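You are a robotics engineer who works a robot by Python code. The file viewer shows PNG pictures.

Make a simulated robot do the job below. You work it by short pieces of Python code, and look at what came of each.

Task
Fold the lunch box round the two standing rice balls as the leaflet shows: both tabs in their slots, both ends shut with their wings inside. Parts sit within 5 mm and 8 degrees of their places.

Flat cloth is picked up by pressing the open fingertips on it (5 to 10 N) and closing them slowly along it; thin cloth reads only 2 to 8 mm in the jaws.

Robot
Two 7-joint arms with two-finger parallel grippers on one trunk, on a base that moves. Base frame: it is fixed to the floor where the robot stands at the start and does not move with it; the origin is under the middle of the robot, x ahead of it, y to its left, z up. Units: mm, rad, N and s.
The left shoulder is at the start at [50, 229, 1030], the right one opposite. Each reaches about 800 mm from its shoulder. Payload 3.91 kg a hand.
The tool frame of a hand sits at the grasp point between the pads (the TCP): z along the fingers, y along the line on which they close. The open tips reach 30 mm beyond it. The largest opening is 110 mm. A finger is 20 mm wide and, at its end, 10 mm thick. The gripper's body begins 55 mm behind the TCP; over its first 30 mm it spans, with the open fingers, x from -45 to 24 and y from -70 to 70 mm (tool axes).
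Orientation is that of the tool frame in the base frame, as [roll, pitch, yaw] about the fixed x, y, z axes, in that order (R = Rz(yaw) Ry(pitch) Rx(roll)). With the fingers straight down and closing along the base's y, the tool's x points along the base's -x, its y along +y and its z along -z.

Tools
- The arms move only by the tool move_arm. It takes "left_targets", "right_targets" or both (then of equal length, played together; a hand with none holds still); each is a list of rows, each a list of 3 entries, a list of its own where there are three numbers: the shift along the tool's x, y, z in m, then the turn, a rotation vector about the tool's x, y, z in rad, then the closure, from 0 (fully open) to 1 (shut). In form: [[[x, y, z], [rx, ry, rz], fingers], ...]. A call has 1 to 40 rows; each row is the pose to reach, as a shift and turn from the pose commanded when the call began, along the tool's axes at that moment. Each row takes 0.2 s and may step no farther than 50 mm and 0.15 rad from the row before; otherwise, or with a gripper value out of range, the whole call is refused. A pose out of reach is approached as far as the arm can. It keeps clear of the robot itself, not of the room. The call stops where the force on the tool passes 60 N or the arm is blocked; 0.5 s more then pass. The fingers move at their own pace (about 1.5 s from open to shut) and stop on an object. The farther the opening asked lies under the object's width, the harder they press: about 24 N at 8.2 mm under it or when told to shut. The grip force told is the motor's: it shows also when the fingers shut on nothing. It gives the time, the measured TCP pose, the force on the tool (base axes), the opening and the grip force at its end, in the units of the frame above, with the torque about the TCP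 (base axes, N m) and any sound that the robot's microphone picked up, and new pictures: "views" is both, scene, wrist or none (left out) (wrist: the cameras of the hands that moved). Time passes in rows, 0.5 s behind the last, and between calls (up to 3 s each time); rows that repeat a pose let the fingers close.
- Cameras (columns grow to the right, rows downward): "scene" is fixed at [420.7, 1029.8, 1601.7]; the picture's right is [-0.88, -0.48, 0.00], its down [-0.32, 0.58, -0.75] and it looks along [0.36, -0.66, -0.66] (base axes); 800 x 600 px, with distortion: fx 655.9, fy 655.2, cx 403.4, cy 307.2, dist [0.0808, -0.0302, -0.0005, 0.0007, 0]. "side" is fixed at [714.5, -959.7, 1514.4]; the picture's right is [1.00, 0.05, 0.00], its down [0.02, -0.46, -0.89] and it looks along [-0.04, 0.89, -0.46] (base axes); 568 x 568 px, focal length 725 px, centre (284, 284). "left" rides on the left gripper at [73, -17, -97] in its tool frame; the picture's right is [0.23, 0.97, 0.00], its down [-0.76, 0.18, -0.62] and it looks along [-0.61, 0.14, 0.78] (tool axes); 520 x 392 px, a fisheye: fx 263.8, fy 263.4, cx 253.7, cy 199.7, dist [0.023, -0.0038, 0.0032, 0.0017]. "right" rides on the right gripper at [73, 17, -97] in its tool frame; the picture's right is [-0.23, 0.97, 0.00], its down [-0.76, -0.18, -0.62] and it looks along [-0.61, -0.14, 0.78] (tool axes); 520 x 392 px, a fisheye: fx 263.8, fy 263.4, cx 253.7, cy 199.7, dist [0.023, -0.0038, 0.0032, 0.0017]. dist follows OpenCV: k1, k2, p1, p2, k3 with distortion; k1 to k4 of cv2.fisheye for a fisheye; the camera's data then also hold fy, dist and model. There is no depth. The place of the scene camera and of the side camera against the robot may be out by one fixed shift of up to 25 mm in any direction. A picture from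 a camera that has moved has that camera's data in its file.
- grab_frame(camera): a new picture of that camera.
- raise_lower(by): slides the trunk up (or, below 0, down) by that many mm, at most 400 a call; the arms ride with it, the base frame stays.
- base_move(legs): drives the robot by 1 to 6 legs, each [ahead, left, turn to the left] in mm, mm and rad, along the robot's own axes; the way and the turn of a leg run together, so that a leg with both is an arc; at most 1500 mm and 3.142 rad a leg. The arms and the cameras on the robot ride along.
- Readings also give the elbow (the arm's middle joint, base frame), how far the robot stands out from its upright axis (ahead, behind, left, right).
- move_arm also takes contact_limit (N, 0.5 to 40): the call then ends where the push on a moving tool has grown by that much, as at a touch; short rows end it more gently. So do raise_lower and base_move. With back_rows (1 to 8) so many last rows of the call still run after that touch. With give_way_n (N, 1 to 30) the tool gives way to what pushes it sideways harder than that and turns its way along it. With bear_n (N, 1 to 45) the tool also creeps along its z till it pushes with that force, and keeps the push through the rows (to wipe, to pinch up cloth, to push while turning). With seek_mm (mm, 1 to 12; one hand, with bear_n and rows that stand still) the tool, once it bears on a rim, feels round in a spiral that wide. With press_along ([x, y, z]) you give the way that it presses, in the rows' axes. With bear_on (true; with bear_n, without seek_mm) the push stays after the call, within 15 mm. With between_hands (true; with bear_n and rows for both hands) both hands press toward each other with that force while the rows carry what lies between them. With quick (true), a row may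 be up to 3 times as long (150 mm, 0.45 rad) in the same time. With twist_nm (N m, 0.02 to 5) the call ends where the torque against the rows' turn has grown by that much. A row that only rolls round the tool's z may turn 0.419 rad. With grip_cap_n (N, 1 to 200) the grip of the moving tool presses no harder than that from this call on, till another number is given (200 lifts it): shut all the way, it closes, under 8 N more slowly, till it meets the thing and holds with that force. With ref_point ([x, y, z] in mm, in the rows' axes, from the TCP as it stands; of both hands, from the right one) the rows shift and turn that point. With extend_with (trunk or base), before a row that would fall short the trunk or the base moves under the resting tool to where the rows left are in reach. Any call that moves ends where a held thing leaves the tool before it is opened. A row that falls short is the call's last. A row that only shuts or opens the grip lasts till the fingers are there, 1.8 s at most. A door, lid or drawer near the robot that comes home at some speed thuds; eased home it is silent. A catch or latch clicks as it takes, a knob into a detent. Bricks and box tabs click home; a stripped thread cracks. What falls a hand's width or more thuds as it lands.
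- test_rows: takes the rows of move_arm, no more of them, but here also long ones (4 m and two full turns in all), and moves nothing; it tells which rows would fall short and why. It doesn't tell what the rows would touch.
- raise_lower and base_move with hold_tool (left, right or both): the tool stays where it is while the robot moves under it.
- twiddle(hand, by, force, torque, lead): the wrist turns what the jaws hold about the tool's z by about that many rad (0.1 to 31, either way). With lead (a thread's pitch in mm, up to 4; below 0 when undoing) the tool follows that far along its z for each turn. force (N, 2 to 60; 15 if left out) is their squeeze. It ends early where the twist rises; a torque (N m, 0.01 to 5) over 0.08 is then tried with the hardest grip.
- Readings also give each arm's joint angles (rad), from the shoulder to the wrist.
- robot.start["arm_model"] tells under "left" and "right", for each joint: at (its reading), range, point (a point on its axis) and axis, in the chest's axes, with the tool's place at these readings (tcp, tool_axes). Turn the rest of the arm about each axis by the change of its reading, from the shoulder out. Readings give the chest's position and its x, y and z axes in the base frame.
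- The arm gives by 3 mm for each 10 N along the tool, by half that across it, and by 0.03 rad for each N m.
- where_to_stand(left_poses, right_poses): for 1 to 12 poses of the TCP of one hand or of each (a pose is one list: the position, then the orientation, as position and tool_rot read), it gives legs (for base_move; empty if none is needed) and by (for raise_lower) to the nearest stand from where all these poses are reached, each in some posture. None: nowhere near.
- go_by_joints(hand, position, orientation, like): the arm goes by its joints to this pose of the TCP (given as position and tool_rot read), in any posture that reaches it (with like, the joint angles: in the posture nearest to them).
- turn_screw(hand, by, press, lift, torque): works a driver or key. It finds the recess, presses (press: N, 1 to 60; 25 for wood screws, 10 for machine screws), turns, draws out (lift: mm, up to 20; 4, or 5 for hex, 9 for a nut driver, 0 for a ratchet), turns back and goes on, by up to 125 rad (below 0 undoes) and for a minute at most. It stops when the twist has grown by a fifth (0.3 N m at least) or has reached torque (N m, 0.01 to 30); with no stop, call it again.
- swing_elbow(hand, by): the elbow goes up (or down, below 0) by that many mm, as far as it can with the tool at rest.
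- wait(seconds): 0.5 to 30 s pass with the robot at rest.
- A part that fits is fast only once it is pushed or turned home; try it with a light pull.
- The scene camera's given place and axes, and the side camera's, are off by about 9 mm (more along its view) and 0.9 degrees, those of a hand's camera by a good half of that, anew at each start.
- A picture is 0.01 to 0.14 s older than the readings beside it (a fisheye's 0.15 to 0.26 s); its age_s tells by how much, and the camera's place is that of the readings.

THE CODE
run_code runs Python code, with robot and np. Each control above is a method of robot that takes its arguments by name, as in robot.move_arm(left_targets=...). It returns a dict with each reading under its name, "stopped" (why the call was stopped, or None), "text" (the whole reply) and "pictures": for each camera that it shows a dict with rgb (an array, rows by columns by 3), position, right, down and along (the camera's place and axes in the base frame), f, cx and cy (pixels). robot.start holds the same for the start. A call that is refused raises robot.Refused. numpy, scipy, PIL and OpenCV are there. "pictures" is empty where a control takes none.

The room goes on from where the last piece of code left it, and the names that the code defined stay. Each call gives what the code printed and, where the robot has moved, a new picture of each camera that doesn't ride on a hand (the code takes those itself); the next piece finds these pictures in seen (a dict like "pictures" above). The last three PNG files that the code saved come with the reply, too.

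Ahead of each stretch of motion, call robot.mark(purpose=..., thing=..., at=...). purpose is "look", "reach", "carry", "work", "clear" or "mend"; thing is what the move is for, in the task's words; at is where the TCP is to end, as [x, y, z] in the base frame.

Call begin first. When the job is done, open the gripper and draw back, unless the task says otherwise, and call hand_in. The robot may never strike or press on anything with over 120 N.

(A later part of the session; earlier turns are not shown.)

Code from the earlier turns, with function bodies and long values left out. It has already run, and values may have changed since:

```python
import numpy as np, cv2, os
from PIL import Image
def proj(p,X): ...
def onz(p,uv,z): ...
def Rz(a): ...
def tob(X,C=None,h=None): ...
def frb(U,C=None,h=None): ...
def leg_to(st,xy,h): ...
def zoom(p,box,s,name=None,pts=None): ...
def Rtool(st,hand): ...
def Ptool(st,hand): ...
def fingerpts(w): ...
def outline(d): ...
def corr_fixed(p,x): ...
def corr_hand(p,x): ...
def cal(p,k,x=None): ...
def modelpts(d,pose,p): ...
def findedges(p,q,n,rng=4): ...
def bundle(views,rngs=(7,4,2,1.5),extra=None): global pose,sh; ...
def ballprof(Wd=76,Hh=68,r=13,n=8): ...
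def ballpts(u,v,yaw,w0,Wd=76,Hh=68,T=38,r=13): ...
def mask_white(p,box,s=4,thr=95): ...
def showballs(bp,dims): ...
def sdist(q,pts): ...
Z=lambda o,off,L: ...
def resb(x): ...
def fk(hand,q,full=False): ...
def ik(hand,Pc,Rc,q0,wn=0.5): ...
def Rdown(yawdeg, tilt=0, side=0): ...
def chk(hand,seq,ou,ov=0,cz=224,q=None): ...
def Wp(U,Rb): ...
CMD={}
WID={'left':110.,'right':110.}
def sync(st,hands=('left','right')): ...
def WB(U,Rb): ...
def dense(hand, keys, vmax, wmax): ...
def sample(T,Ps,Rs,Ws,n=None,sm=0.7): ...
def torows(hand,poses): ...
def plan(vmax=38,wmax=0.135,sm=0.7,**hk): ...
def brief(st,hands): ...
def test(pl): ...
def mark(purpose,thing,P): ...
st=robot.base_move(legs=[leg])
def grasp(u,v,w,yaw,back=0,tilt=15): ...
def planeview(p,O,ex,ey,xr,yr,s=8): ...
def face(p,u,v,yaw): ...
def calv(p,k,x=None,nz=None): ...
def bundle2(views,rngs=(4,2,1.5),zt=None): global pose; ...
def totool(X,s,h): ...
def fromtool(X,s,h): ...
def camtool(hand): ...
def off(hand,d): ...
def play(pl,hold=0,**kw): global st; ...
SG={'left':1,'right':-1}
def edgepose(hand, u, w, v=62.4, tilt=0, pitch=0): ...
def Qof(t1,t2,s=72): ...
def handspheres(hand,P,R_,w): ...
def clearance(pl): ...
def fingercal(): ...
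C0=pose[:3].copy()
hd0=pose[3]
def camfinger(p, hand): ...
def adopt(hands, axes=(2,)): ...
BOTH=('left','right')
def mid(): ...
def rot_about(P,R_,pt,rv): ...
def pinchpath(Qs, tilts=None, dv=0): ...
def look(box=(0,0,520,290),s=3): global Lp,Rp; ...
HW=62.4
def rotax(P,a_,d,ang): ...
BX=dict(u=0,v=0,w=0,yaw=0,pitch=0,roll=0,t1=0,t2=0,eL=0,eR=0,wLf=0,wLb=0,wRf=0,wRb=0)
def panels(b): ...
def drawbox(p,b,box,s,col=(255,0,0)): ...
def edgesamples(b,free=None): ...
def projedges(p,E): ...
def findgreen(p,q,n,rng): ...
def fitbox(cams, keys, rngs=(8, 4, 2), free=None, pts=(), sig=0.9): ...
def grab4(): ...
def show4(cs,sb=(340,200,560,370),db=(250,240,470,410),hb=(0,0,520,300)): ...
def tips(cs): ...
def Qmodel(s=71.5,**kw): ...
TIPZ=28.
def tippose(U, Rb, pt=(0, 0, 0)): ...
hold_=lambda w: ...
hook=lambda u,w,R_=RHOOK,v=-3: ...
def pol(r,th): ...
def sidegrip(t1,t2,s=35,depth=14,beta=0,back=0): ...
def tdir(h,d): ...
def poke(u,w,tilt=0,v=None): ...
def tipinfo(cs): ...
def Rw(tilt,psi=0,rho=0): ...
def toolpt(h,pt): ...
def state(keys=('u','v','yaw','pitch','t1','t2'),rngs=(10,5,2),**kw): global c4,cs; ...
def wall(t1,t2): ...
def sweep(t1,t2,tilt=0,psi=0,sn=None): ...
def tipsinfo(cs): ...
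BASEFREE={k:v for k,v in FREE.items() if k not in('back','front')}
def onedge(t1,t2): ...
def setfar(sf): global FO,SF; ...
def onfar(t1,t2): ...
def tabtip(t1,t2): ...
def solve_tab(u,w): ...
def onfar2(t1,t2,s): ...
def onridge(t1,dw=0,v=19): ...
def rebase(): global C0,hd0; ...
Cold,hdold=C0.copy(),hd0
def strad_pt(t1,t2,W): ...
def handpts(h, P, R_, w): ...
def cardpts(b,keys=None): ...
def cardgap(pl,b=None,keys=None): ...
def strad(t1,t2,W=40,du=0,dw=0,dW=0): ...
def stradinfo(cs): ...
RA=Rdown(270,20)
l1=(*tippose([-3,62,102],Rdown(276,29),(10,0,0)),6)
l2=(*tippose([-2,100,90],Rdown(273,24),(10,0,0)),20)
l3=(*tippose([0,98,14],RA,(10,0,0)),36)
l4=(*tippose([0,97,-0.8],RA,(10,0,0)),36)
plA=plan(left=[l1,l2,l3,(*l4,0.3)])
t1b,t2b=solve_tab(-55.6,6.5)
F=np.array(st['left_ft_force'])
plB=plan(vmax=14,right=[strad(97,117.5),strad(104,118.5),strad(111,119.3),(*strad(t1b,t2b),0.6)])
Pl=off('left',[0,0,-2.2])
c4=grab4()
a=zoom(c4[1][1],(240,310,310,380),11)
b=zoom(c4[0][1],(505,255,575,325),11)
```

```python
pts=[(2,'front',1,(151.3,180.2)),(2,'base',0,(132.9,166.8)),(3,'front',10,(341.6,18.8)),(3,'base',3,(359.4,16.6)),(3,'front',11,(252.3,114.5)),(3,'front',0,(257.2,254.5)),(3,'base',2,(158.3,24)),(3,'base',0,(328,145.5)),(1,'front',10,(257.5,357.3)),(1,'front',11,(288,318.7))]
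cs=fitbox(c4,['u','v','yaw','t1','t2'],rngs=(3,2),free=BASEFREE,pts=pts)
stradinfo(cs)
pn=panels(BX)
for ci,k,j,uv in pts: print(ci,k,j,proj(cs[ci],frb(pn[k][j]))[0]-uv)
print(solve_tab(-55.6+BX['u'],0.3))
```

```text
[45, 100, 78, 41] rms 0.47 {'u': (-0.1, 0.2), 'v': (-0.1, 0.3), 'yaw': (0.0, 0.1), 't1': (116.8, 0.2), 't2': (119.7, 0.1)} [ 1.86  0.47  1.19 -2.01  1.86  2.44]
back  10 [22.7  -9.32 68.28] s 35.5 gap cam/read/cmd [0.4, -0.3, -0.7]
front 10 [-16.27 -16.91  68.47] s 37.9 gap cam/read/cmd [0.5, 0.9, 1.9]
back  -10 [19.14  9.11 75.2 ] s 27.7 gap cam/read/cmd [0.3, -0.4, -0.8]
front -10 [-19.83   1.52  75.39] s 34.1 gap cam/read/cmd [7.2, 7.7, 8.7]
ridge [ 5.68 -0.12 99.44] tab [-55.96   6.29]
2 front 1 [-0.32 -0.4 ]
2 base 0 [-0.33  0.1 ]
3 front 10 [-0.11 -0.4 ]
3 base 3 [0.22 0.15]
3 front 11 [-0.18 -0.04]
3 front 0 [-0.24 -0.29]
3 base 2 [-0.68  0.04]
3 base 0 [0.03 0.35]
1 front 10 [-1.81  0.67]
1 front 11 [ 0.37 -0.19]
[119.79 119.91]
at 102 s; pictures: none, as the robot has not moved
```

```python
BX.update(u=0.,v=0.,yaw=0.)
plB=plan(vmax=4,right=[strad(119.7,119.95),(*strad(119.7,119.95,dw=-2.0),0.5)])
mark('work','tabs into their slots',plB['right'][-1][0])
play(plB,hold=2)
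c4=grab4(); BX.update(t1=119.8,t2=119.9)
a=zoom(c4[2][1],(125,155,185,235),12); b=zoom(c4[3][1],(305,0,375,80),12)
Image.fromarray(np.hstack([a,b])).save('f.png')
a=zoom(c4[1][1],(240,310,310,380),11); b=zoom(c4[0][1],(505,255,575,325),11)
Image.fromarray(np.hstack([a,b])).save('h.png')
zoom(c4[3][1],(140,0,380,270),4,'g.png');
```

```text
t=103.3 stopped=None
 right: box [  0.87 -16.19  95.59] err [1.98 1.99 2.31] rot [ 0.04 -0.05  0.01] F [-0.68 -0.52  4.8 ] w 39.8 g 1.3 q [ 1.98  0.64 -1.86  2.19 -1.26  1.01  2.96]
 # left_mean force: [-0.17, 0.67, 8.02]
 # right_mean force: [0.59, -0.4, 4.78]
 # right joints allow a turn about the tool's z of: [0.873, -5.934]
 # heard: click, click
at 103 s; pictures: scene, side, f.png, h.png, g.png
```

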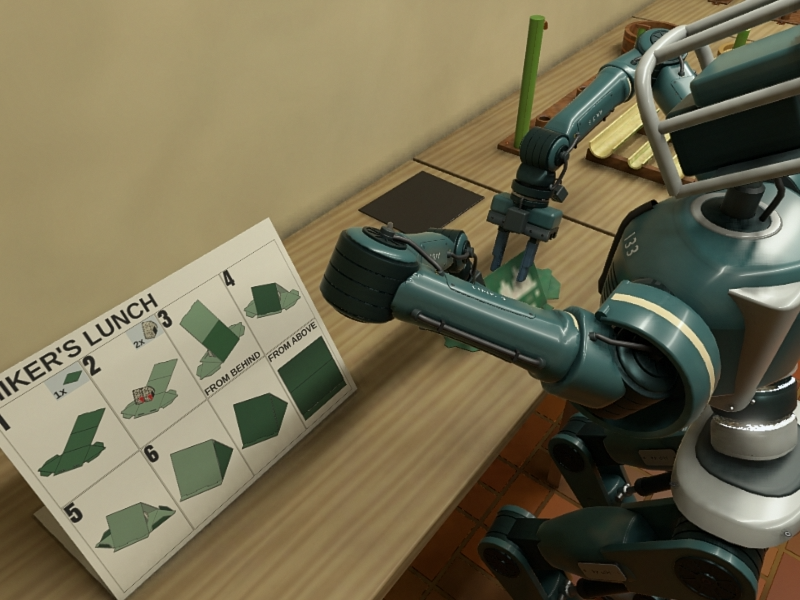

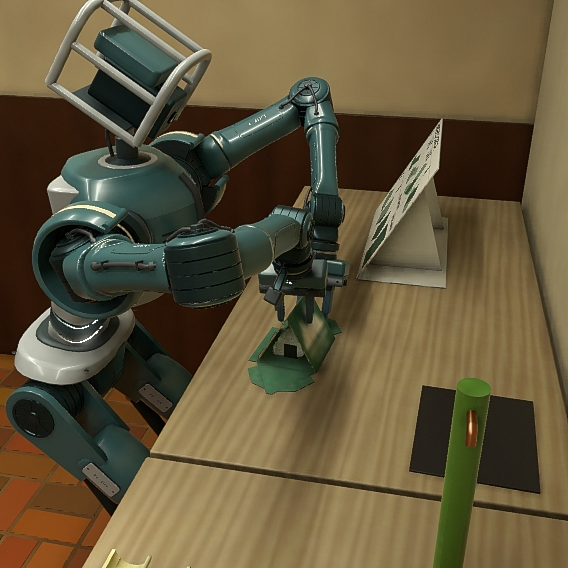

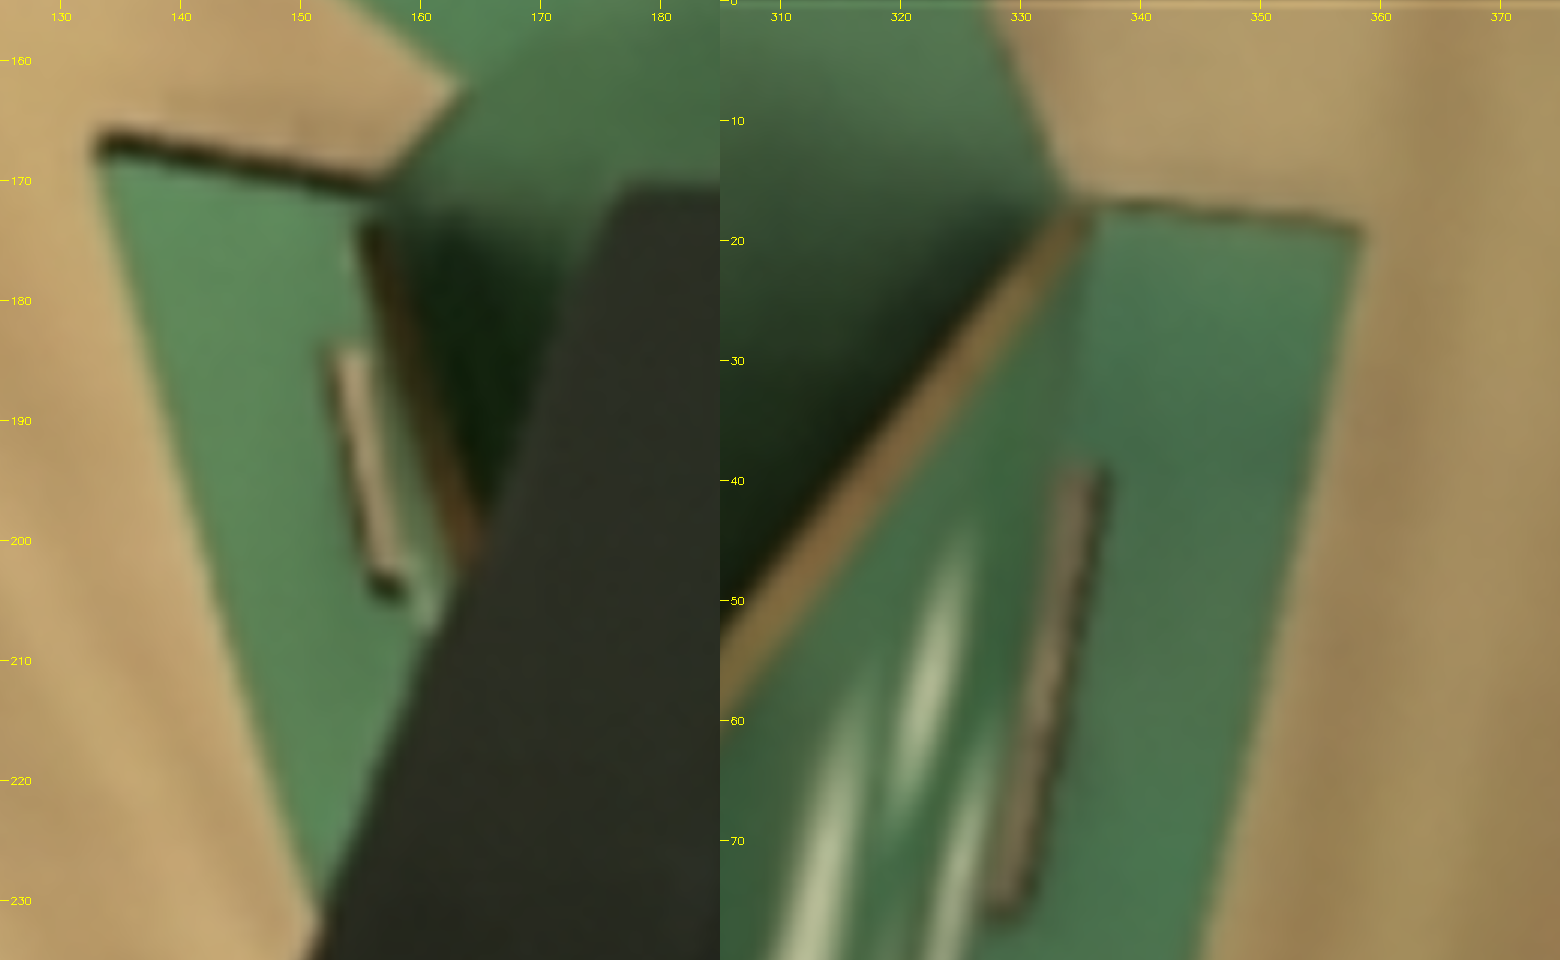

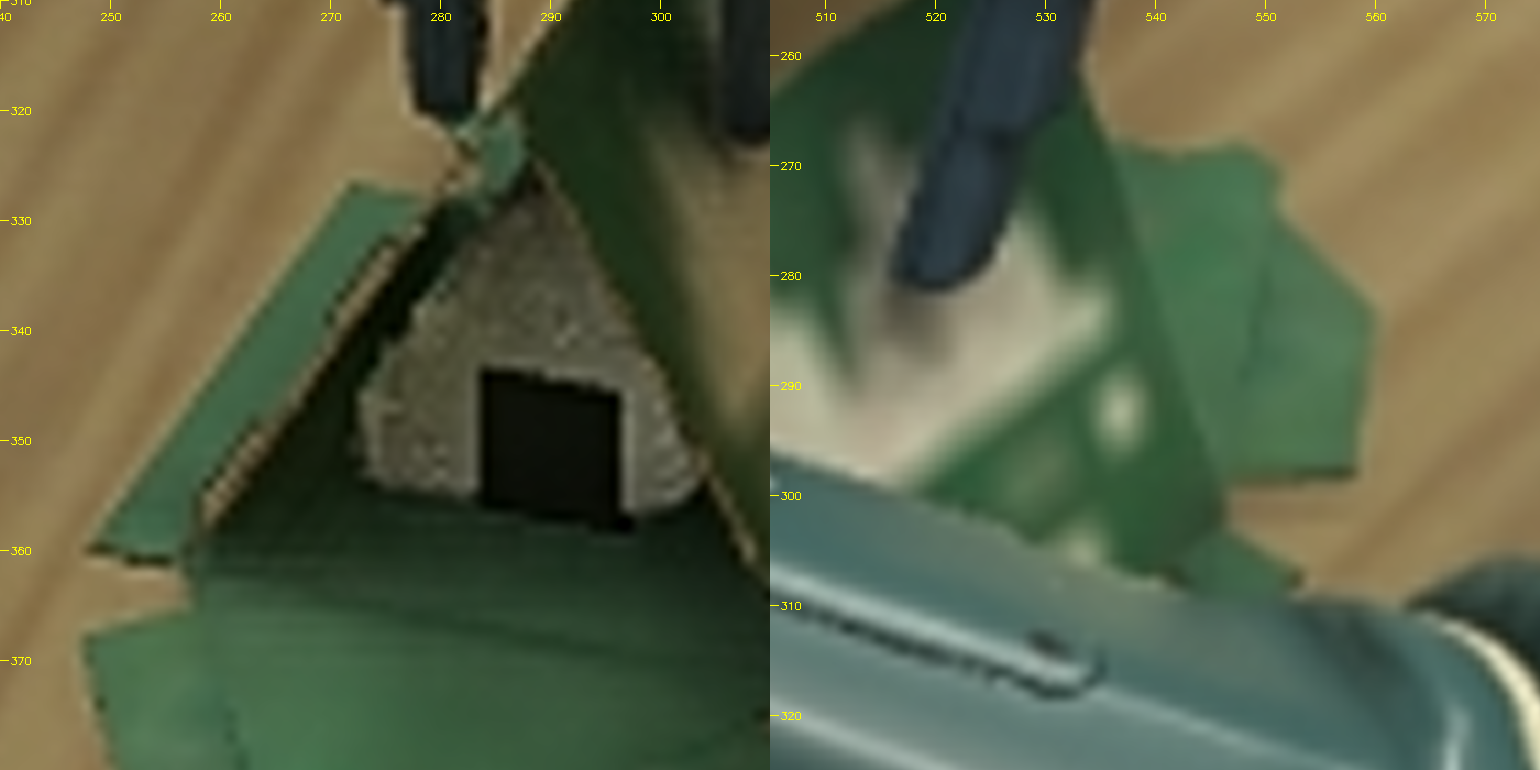

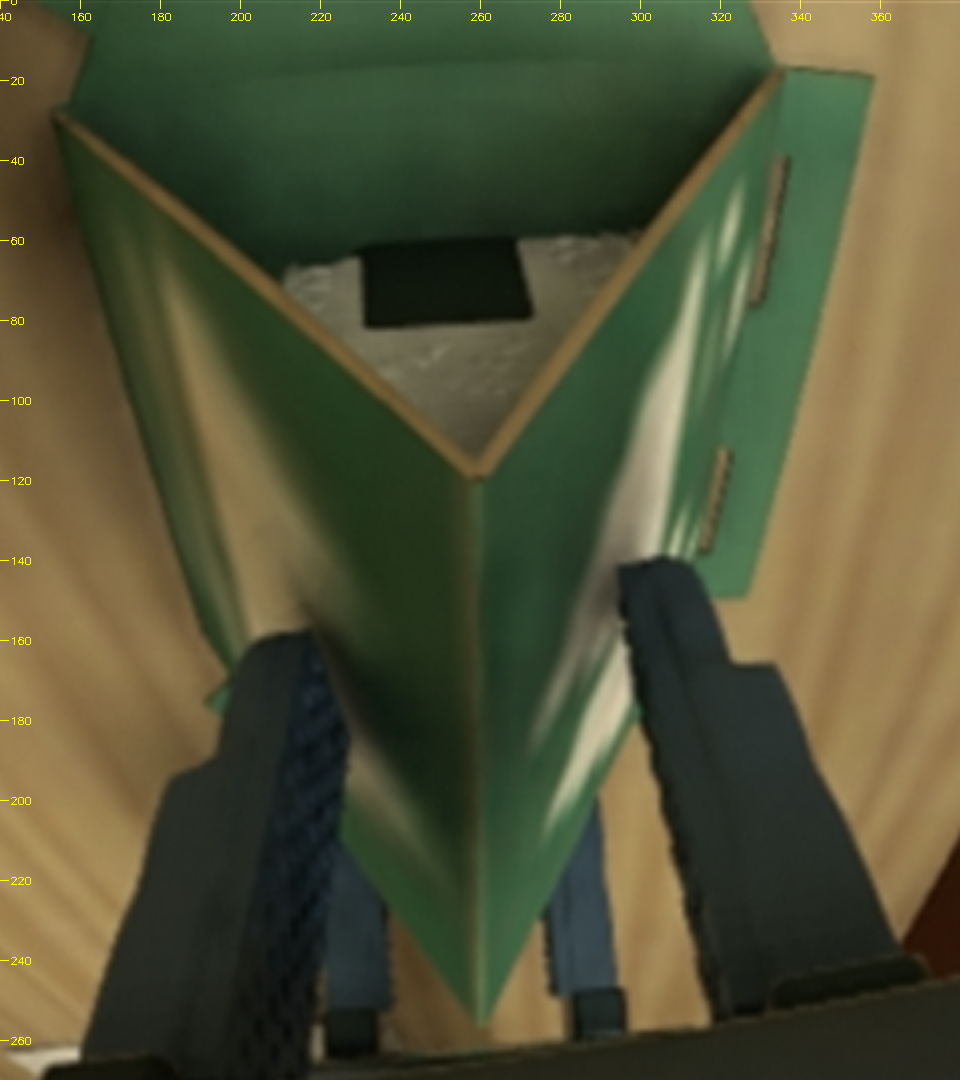

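```python
BX.update(t1=120.0,t2=120.0)
# least wing angle that keeps the wing inside the walls, against the end's angle
def wingclear(e,wa,k='wLb'):
    P=panels({**BX,'eL':e,'wLf':wa,'wLb':wa})[k]; Q=np.vstack([P[i]+(P[(i+1)%4]-P[i])*np.linspace(0,1,80)[:,None] for i in range(3)])
    Q=Q[Q[:,1]<HW+0.5]
    if len(Q)==0: return 99
    return (((55.7-np.abs(Q[:,0]))*0.866-(Q[:,2]-0.75)*0.5)-1.5).min()
for e in range(30,116,5): print(e,[ (wa) for wa in np.arange(70,125,0.5) if wingclear(e,wa)>0][:1],end='; ')
print()
def endpose(h,U,tau,pt=(-10,0,0)):
    s=SG[h] if isinstance(SG,dict) else (1 if h=='left' else -1)
    s=1 if h=='left' else -1
    return tippose([U[0],s*U[1],U[2]],Rdown(270*s,tau),pt)
seq=[((0,117,30),-2,98),((0,117,0),-2,98),((0,106,11),-2,50),((0,80,42),0,50),((0,65,47),0,50),((0,110,50),40,56),((0,62,35),40,0),((0,50,33),40,0)]
for h in BOTH:
    pl={h:[(*endpose(h,U,t),w) for U,t,w in seq]}; test(pl)
    q=np.array(st[h+'_joint angles']); ch=np.array(st['chest position']); cR=Rz(st['robot x, y, heading'][2])
    for P,R_,w in pl[h]:
        q,e=ik(h,(P-ch)@cR,cR.T@R_,q); print(h,q,np.round(e,2))
```

```text
30 [np.float64(70.0)]; 35 [np.float64(70.0)]; 40 [np.float64(70.0)]; 45 [np.float64(102.5)]; 50 [np.float64(102.0)]; 55 [np.float64(101.0)]; 60 [np.float64(100.0)]; 65 [np.float64(98.5)]; 70 [np.float64(97.0)]; 75 [np.float64(95.0)]; 80 [np.float64(93.0)]; 85 [np.float64(91.0)]; 90 [np.float64(89.0)]; 95 [np.float64(86.0)]; 100 [np.float64(83.0)]; 105 [np.float64(80.0)]; 110 [np.float64(77.0)]; 115 [np.float64(74.0)]; 
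8 rows: every row is in reach
left [ 2.27  0.4  -2.27  2.12 -1.14  1.    2.8 ] 0.0
left [ 2.22  0.36 -2.31  2.12 -1.22  0.93  2.85] 0.0
left [ 2.23  0.34 -2.28  2.11 -1.18  0.96  2.85] 0.0
left [ 2.26  0.33 -2.19  2.08 -1.09  1.    2.84] 0.0
left [ 2.26  0.29 -2.16  2.06 -1.07  1.01  2.86] 0.0
left [ 1.97  0.99 -2.12  2.16 -0.95  0.75  2.24] 0.0
left [ 1.95  0.81 -2.14  2.17 -1.02  0.6   2.39] 0.0
left [ 1.95  0.77 -2.14  2.17 -1.03  0.57  2.42] 0.0
8 rows: every row is in reach
right [ 2.45  0.48 -2.46  2.3  -1.13  0.89  2.99] 0.0
right [ 2.42  0.39 -2.56  2.29 -1.15  0.75  2.99] 3.98
right [ 2.46  0.35 -2.54  2.28 -1.09  0.74  2.99] 0.0
right [ 2.49  0.36 -2.44  2.25 -0.98  0.82  2.96] 0.0
right [ 2.48  0.32 -2.4   2.22 -0.95  0.83  2.97] 0.0
right [ 2.38  1.22 -2.56  2.39 -1.11  0.64  2.46] 0.0
right [ 2.27  0.95 -2.52  2.38 -1.19  0.4   2.66] 0.0
right [ 2.26  0.88 -2.51  2.38 -1.21  0.34  2.72] 0.0
at 103 s; pictures: scene, side
```

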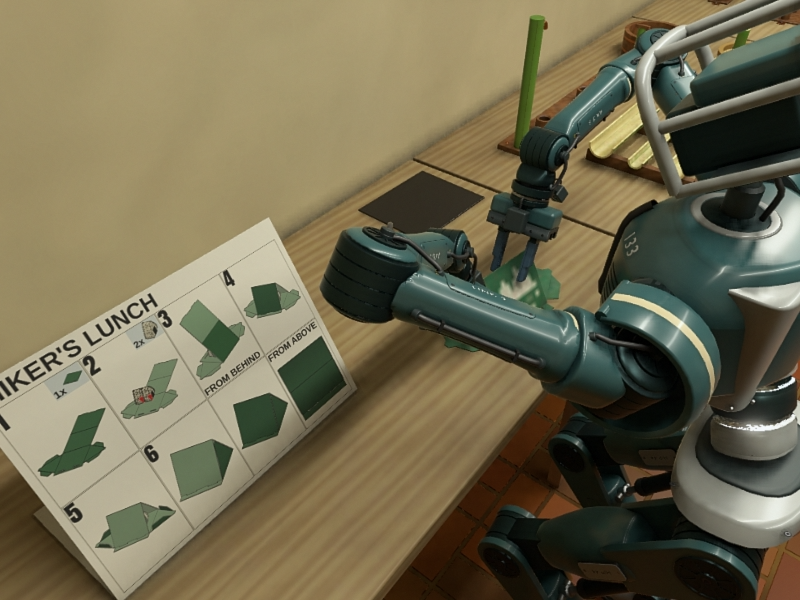

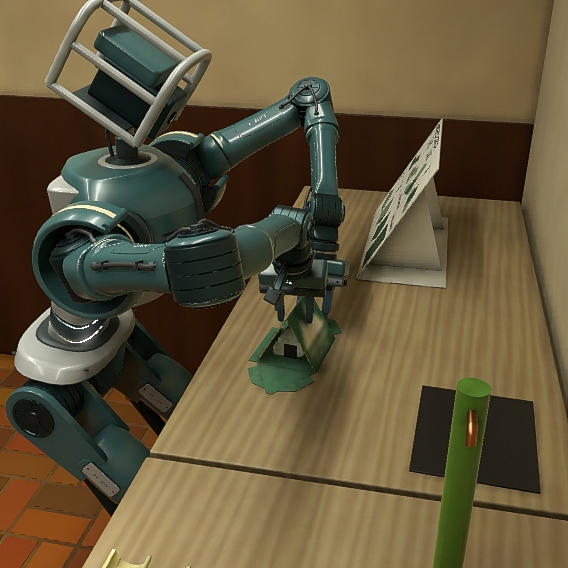

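```python
rb=st['robot x, y, heading']; print(tob([rb[0],rb[1],C0[2]]),np.degrees(rb[2]-hd0))
for ub in(-390,-430,-470):
  for h in BOTH:
    q=np.array(st[h+'_joint angles']); o=frb([ub,0,0]); ch=np.array([o[0],o[1],st['chest position'][2]]); cR=Rz(hd0); Q=[]
    for U,t,w in seq:
        P,R_=endpose(h,U,t); q,e=ik(h,(P-ch)@cR,cR.T@R_,q); Q.append(q)
    Q=np.array(Q); print(ub,h,Q[1],Q.min(0),Q.max(0))
print(leg_to(st,frb([-420,0,0])[:2],hd0))
```

```text
[-339.73  -19.81    0.  ] 7.392491098776167
-390 left [ 2.2   0.43 -2.36  2.02 -1.2   0.97  2.81] [ 1.96  0.35 -2.36  1.95 -1.2   0.58  2.25] [ 2.26  1.03 -2.15  2.09 -0.93  1.05  2.82]
-390 right [ 1.97  0.58 -2.07  2.02 -1.39  1.22  2.89] [ 1.74  0.47 -2.07  1.95 -1.39  0.73  2.34] [ 2.02  1.08 -1.87  2.09 -1.07  1.28  2.93]
-430 left [ 2.14  0.41 -2.34  1.86 -1.16  1.02  2.7 ] [ 1.89  0.33 -2.34  1.8  -1.16  0.66  2.16] [ 2.19  0.96 -2.08  1.92 -0.87  1.09  2.71]
-430 right [ 1.93  0.55 -2.06  1.86 -1.36  1.24  2.77] [ 1.69  0.44 -2.06  1.8  -1.36  0.79  2.27] [ 1.98  1.   -1.82  1.92 -1.02  1.3   2.81]
-470 left [ 2.08  0.38 -2.31  1.69 -1.12  1.07  2.58] [ 1.82  0.3  -2.31  1.62 -1.12  0.74  2.09] [ 2.13  0.88 -2.02  1.75 -0.81  1.15  2.6 ]
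-470 right [ 1.89  0.5  -2.05  1.69 -1.33  1.27  2.66] [ 1.65  0.39 -2.05  1.63 -1.33  0.85  2.19] [ 1.94  0.92 -1.76  1.75 -0.98  1.33  2.69]
[-78.88506229000404, 24.966021979433883, -0.12902330959801747]
at 103 s; pictures: none, as the robot has not moved
```

```python
r1=(*strad(119.7,119.95,dw=7,dW=8),0.35)
r2=(*tippose([0,-70,70],Rdown(-260,14),(-10,0,0)),78)
r3=(*tippose([0,-119,36],Rdown(-262,3),(-10,0,0)),98)
l1=(*tippose([0,99,12],RA,(10,0,0)),44,0.5)
l3=(*endpose('left',(0,119,30),0),98)
plA=plan(right=[r1,r2,r3],left=[l1,l3])
test(plA); clearance(plA); cardgap(plA)
mark('reach','wings of both ends',plA['right'][-1][0])
play(plA)
c4=grab4(); show4([p for k,p in c4])
```

```text
7 rows: every row is in reach
hand-hand 83.0 0 leaflet 125.0 0 table 69.0 q {'left': array([ 2.27,  0.43, -2.27,  2.13, -1.15,  0.99,  2.78]), 'right': array([ 2.06,  0.84, -2.02,  2.32, -1.37,  1.25,  2.94])}
right card gap [ 1.  2.  9. 15. 20. 37. 35.]
left card gap [ 1.  3. 11. 18. 23. 28. 29.]
t=105.7 stopped=None
 right: box [  -0.66 -128.59   64.69] err [-2.25  1.75  1.25] rot [-0.09  0.08 -0.01] F [-0.93  0.66  0.4 ] w 98.1 g 0.2 q [ 2.07  0.83 -2.03  2.33 -1.37  1.25  2.95]
 left: box [  0.37 130.03  58.39] err [0.37 1.03 0.39] rot [-0.26 -0.34 -0.01] F [ 0.41  0.02 -0.3 ] w 98.6 g 0.2 q [ 2.26  0.44 -2.27  2.13 -1.16  0.98  2.78]
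 # left joints allow a turn about the tool's z of: [5.934, -0.524]
 # right joints allow a turn about the tool's z of: [0.0, -5.934]
at 106 s; pictures: scene, side, f.png, h.png
```

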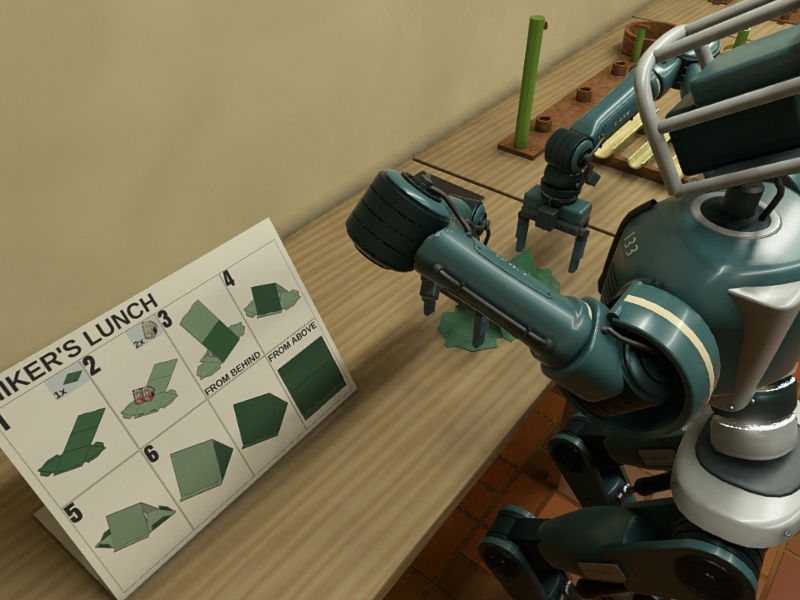

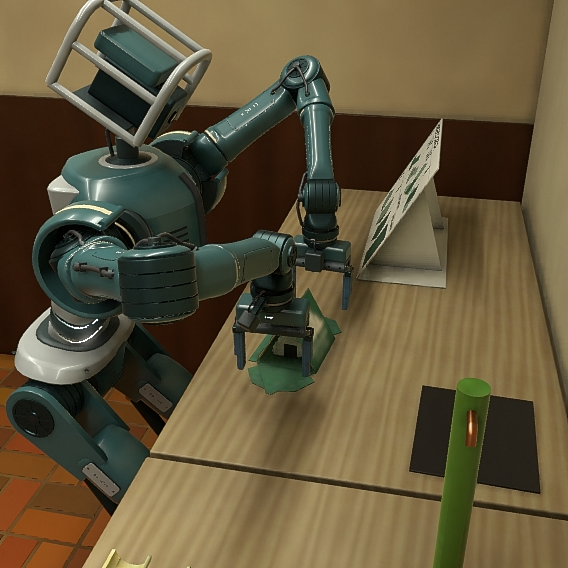

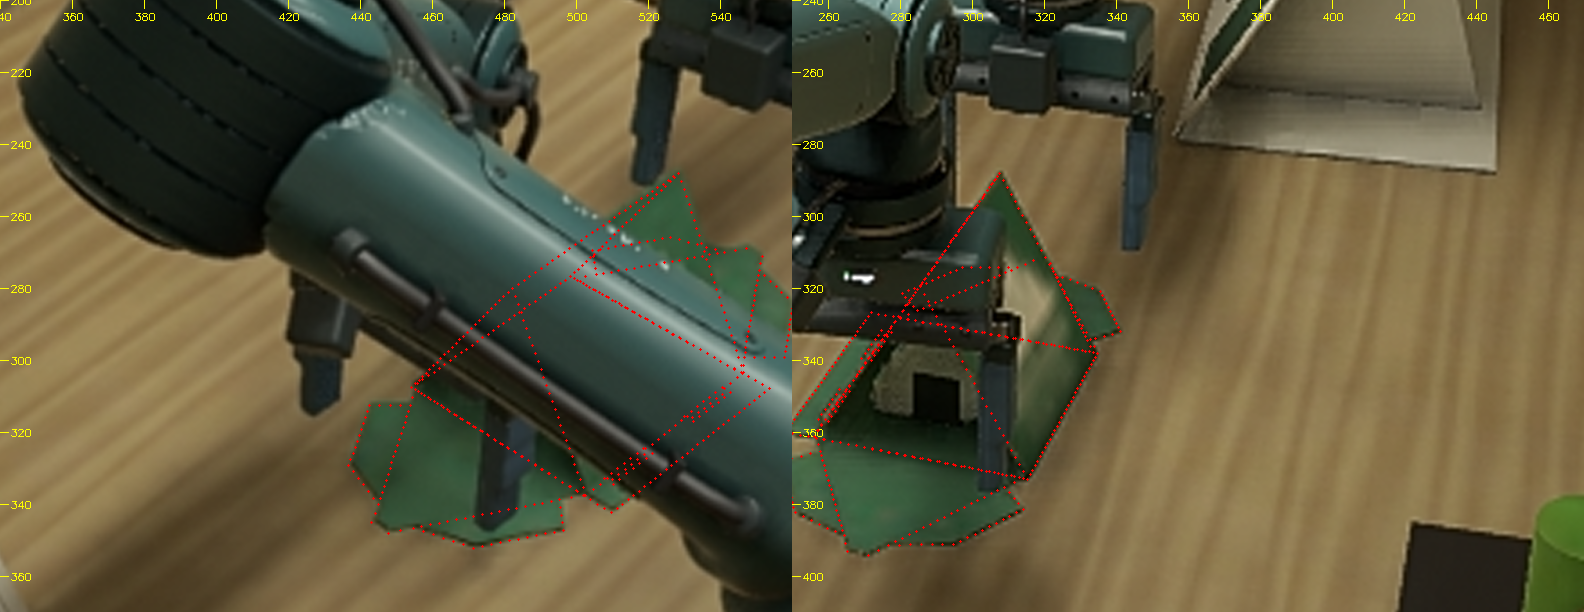

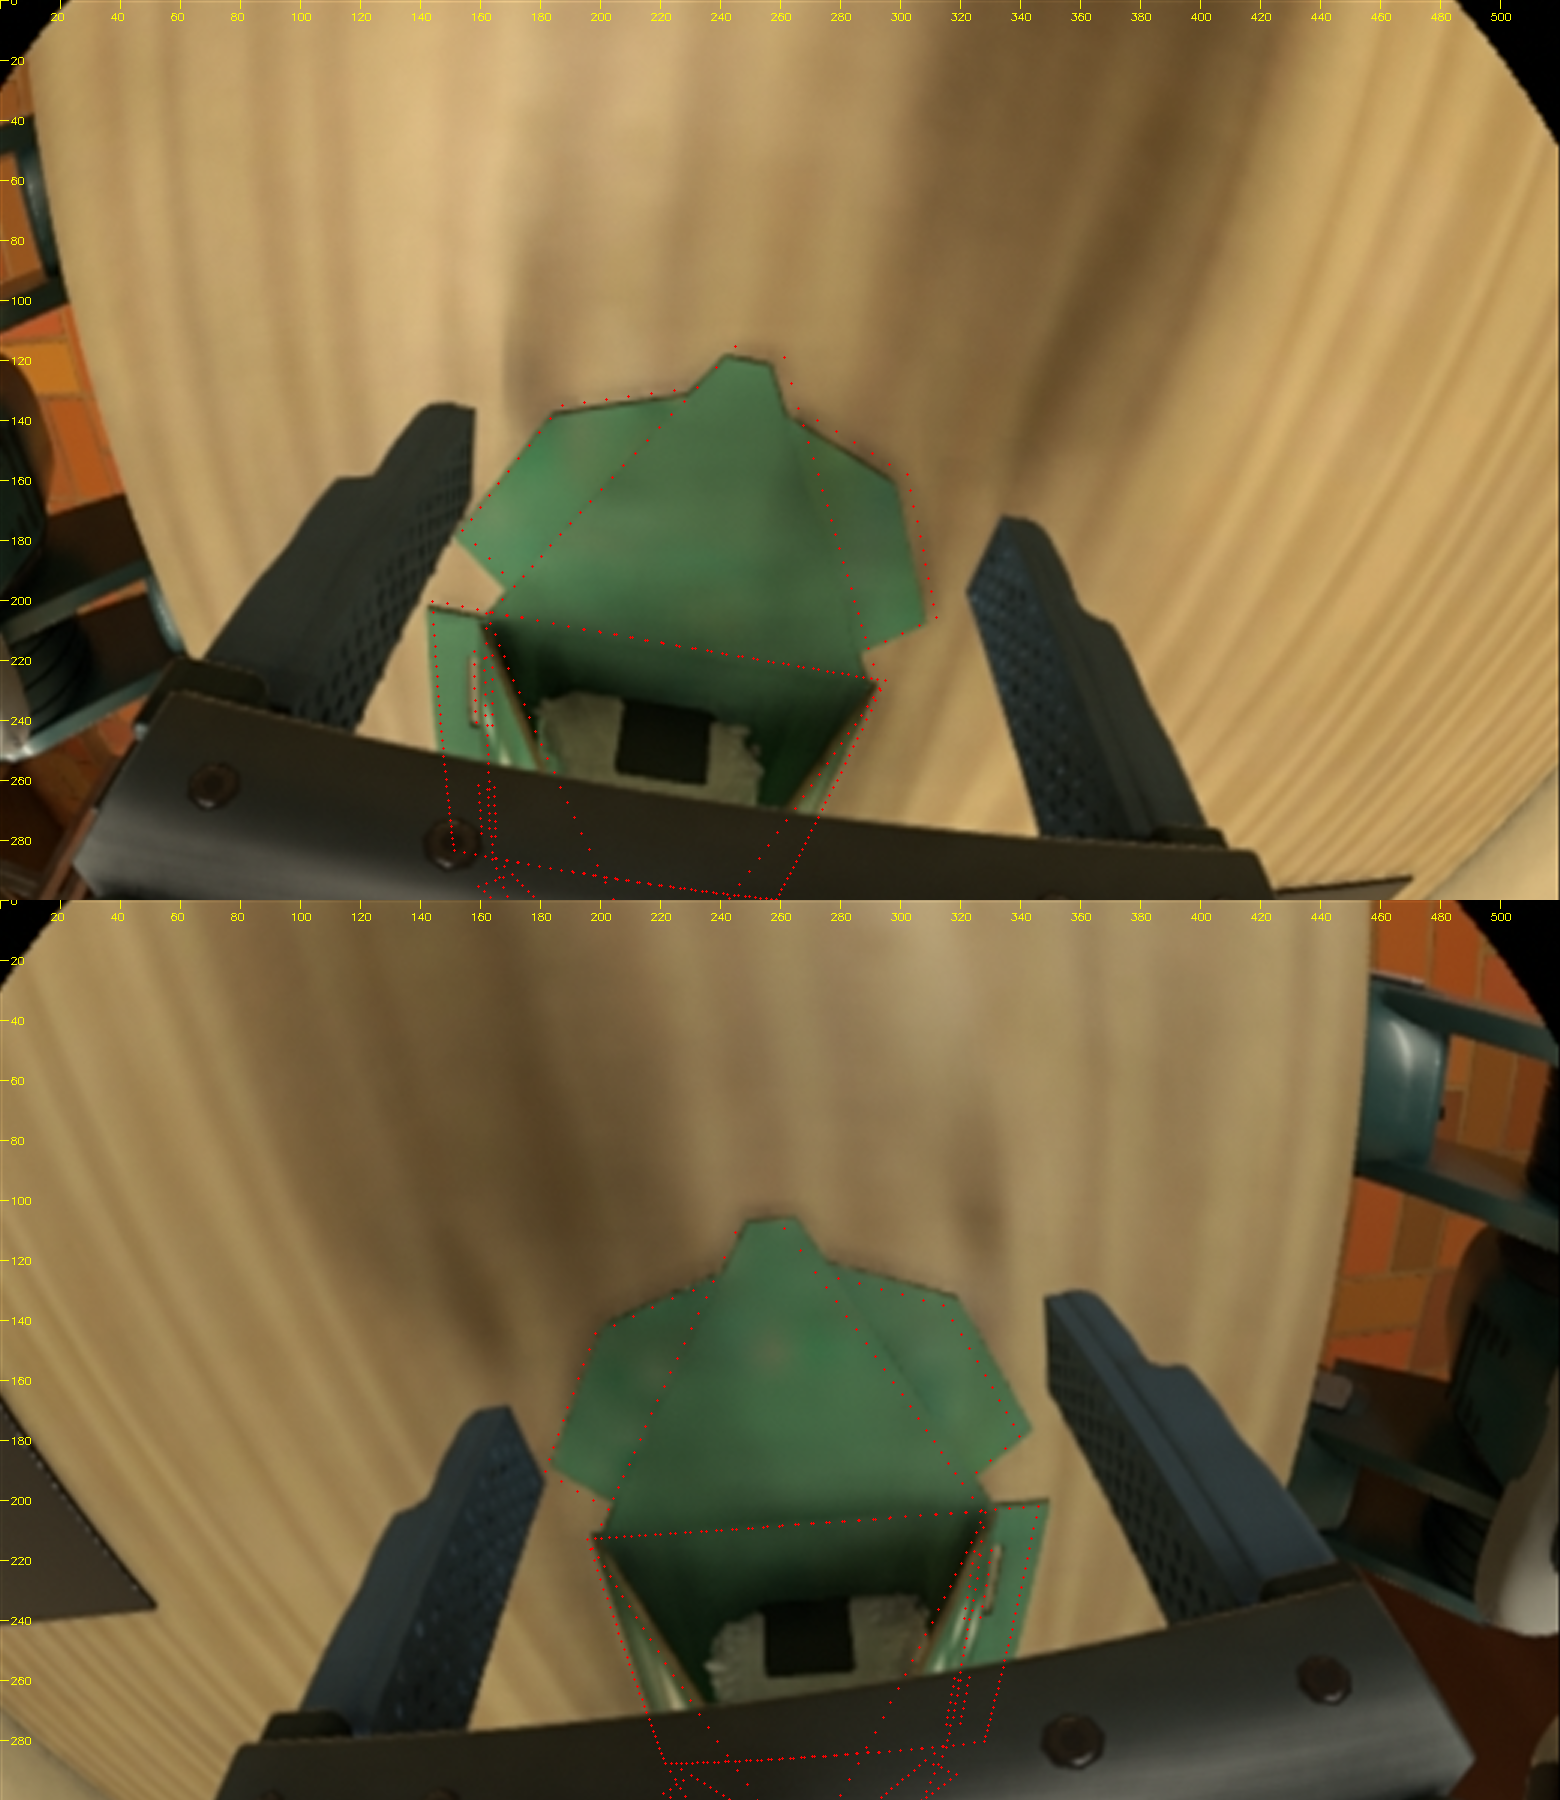

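```python
cs=fitbox(c4,['u','v','yaw'],rngs=(5,3,2),free=BASEFREE)
a=zoom(c4[2][1],(170,215,270,280),8); b=zoom(c4[3][1],(220,215,320,280),8)
im=np.hstack([a,b]).astype(float); Image.fromarray(np.clip((im/255)**0.6*330,0,255).astype(np.uint8)).save('f.png')
for i,h in((2,'left'),(3,'right')):
    Pt,Rt=camfinger(cs[i],h); print(h,'cam',tob(Pt+Rt@[0,0,30]),'read',tob(fromtool([0,0,TIPZ],st,h)),'cmd',toolpt(h,(0,0,0)))
```

```text
[76, 88, 66, 70] rms 0.4 {'u': (0.2, 0.2), 'v': (-1.0, 0.2), 'yaw': (0.0, 0.1)} [ 2.25 -0.73 -0.47 -2.45  0.3   2.78]
left cam [  2.12 129.67  31.02] read [  0.5  129.87  30.39] cmd [ -0. 129.  30.]
right cam [   1.59 -127.17   34.2 ] read [  -0.9  -127.18   36.72] cmd [   1.39 -128.89   35.48]
at 106 s; pictures: f.png
```

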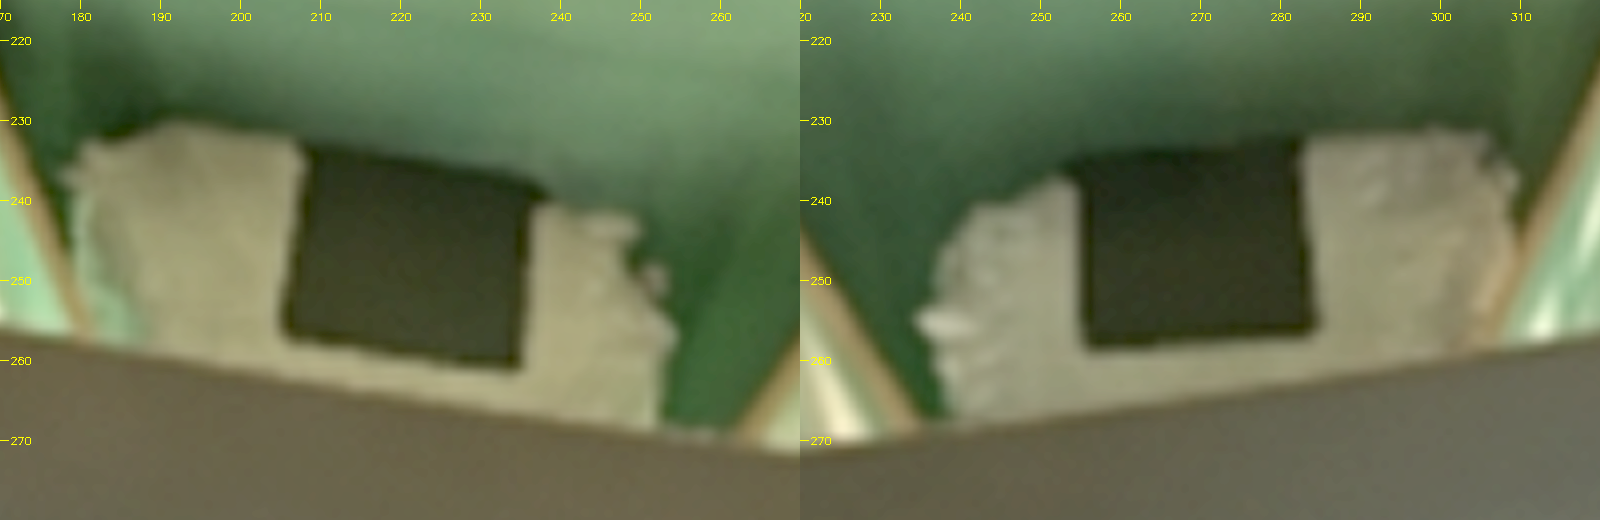

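```python
for i,uv in((2,[(208,232.5),(237,237.7)]),(3,[(254.5,234.5),(282.5,232)])):
    X=tob(onz(cs[i],np.array(uv),C0[2]+1.5))-[BX['u'],BX['v'],0]; d=X[1]-X[0]; print(X,X.mean(0),np.degrees(np.arctan(d[1]/d[0])))
```

```text
[[-12.39  42.27   1.5 ]
 [ 12.87  41.86   1.5 ]] [ 0.24 42.07  1.5 ] -0.9496035480505238
[[ 11.51 -30.64   1.5 ]
 [-13.28 -31.33   1.5 ]] [ -0.88 -30.99   1.5 ] 1.5943683910365847
at 106 s; pictures: none, as the robot has not moved
```

```python
a=zoom(c4[1][1],(250,320,330,385),12,'f.png')
print(tob(onz(cs[1],np.array([(283.5,356.3),(296.5,357.8)]),C0[2]+1.5))-[BX['u'],BX['v'],0])
# before the shove (first picture of this stretch), in the blank's own axes
X=tob(onz(cs[1],np.array([(289,348.8),(302,350)]),C0[2]+1.5),Cold,hdold)-[-19.67,0.2,0]; print(X)
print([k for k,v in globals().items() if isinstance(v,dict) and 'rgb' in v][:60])
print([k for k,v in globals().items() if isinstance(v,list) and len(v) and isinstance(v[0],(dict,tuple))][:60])
import os; print(sorted(os.listdir('.'))[:80])
```

```text
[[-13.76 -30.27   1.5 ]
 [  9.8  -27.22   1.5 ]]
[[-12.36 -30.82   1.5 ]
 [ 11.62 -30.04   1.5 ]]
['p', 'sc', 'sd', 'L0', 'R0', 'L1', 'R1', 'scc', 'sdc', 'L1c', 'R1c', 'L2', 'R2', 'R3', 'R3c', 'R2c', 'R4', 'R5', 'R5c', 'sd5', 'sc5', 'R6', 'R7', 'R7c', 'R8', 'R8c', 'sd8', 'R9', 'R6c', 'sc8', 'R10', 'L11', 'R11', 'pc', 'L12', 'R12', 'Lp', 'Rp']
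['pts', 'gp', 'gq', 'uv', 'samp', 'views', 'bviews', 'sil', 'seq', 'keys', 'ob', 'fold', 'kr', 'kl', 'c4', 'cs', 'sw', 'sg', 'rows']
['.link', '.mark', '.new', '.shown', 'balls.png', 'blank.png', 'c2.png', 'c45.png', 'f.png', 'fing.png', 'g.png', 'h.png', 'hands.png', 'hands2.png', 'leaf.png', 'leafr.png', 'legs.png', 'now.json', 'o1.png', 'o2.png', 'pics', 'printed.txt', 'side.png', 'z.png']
at 106 s; pictures: f.png
```

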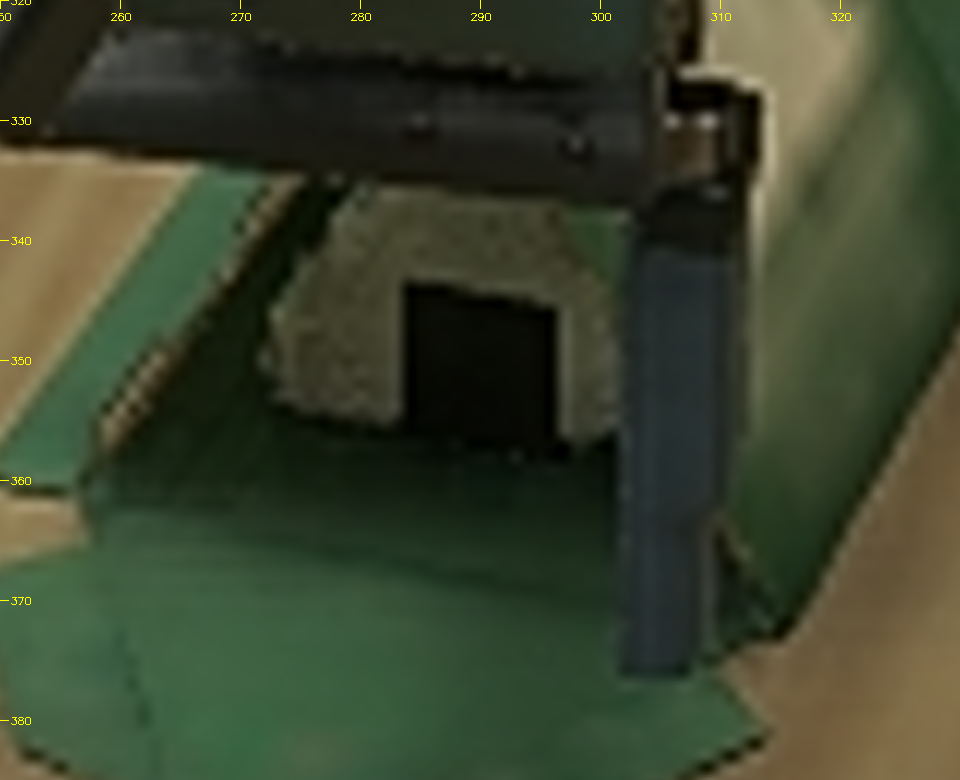

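```python
L=sorted(os.listdir('pics')); print(len(L),L[:10],L[-30:])
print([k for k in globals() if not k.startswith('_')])
```

```text
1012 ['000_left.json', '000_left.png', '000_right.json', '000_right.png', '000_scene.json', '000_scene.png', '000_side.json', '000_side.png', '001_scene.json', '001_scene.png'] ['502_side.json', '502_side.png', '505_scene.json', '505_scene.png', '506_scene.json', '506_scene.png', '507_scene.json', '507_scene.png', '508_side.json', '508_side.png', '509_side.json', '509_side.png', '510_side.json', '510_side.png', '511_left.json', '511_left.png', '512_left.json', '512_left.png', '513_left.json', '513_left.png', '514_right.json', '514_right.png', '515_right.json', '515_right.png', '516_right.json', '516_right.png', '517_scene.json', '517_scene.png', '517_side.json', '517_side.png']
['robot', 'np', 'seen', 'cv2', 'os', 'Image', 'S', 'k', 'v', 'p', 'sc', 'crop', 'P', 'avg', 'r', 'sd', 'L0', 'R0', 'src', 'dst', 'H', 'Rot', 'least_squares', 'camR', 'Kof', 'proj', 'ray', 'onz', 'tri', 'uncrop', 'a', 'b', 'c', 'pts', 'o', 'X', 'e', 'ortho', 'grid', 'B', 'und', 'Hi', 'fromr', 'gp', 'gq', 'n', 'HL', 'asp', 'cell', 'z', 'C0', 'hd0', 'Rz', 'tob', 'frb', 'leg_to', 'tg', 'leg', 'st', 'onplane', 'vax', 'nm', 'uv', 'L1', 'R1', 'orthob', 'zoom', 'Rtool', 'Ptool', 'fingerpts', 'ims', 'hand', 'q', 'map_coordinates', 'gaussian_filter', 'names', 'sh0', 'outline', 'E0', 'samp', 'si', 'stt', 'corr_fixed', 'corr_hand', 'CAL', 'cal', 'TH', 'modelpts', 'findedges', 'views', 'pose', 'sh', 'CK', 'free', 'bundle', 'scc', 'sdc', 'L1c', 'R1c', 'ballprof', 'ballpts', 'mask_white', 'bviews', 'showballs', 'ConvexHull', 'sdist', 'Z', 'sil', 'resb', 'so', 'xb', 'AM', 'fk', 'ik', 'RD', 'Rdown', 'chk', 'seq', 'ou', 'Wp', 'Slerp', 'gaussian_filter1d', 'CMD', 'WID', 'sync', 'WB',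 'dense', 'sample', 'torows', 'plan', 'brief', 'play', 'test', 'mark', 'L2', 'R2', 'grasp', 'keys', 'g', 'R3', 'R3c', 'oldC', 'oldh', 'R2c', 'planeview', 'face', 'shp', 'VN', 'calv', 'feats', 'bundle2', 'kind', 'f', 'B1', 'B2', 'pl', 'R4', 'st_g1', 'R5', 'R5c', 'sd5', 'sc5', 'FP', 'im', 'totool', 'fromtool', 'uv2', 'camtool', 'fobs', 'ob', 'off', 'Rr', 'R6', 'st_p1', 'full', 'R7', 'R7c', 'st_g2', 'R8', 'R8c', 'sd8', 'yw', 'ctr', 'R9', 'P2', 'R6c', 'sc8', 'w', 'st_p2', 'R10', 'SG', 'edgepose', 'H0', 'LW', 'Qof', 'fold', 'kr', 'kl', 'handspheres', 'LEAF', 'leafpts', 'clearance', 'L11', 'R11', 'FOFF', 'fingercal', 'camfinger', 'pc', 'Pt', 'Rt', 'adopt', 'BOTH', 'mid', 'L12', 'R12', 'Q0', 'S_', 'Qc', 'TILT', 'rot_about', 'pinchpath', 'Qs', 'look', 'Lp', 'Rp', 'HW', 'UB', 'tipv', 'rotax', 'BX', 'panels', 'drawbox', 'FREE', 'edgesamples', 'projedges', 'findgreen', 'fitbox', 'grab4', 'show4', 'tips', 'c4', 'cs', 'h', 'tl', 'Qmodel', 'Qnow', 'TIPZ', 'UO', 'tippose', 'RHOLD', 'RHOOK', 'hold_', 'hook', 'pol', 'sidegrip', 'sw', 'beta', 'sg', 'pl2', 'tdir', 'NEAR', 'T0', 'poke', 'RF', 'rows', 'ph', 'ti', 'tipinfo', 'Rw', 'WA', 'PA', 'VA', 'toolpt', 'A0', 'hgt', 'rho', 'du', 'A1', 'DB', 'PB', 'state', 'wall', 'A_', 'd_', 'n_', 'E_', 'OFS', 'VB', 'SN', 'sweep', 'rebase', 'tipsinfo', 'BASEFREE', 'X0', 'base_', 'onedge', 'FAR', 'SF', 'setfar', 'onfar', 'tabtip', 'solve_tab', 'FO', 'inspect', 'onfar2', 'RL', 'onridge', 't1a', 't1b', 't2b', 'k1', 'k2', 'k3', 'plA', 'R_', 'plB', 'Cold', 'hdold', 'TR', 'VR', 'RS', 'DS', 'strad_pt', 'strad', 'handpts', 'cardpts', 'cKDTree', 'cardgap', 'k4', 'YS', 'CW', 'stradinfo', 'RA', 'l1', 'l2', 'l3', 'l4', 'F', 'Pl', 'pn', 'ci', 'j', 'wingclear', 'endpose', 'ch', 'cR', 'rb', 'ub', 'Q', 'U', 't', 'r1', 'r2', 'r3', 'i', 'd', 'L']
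at 106 s; pictures: none, as the robot has not moved
```

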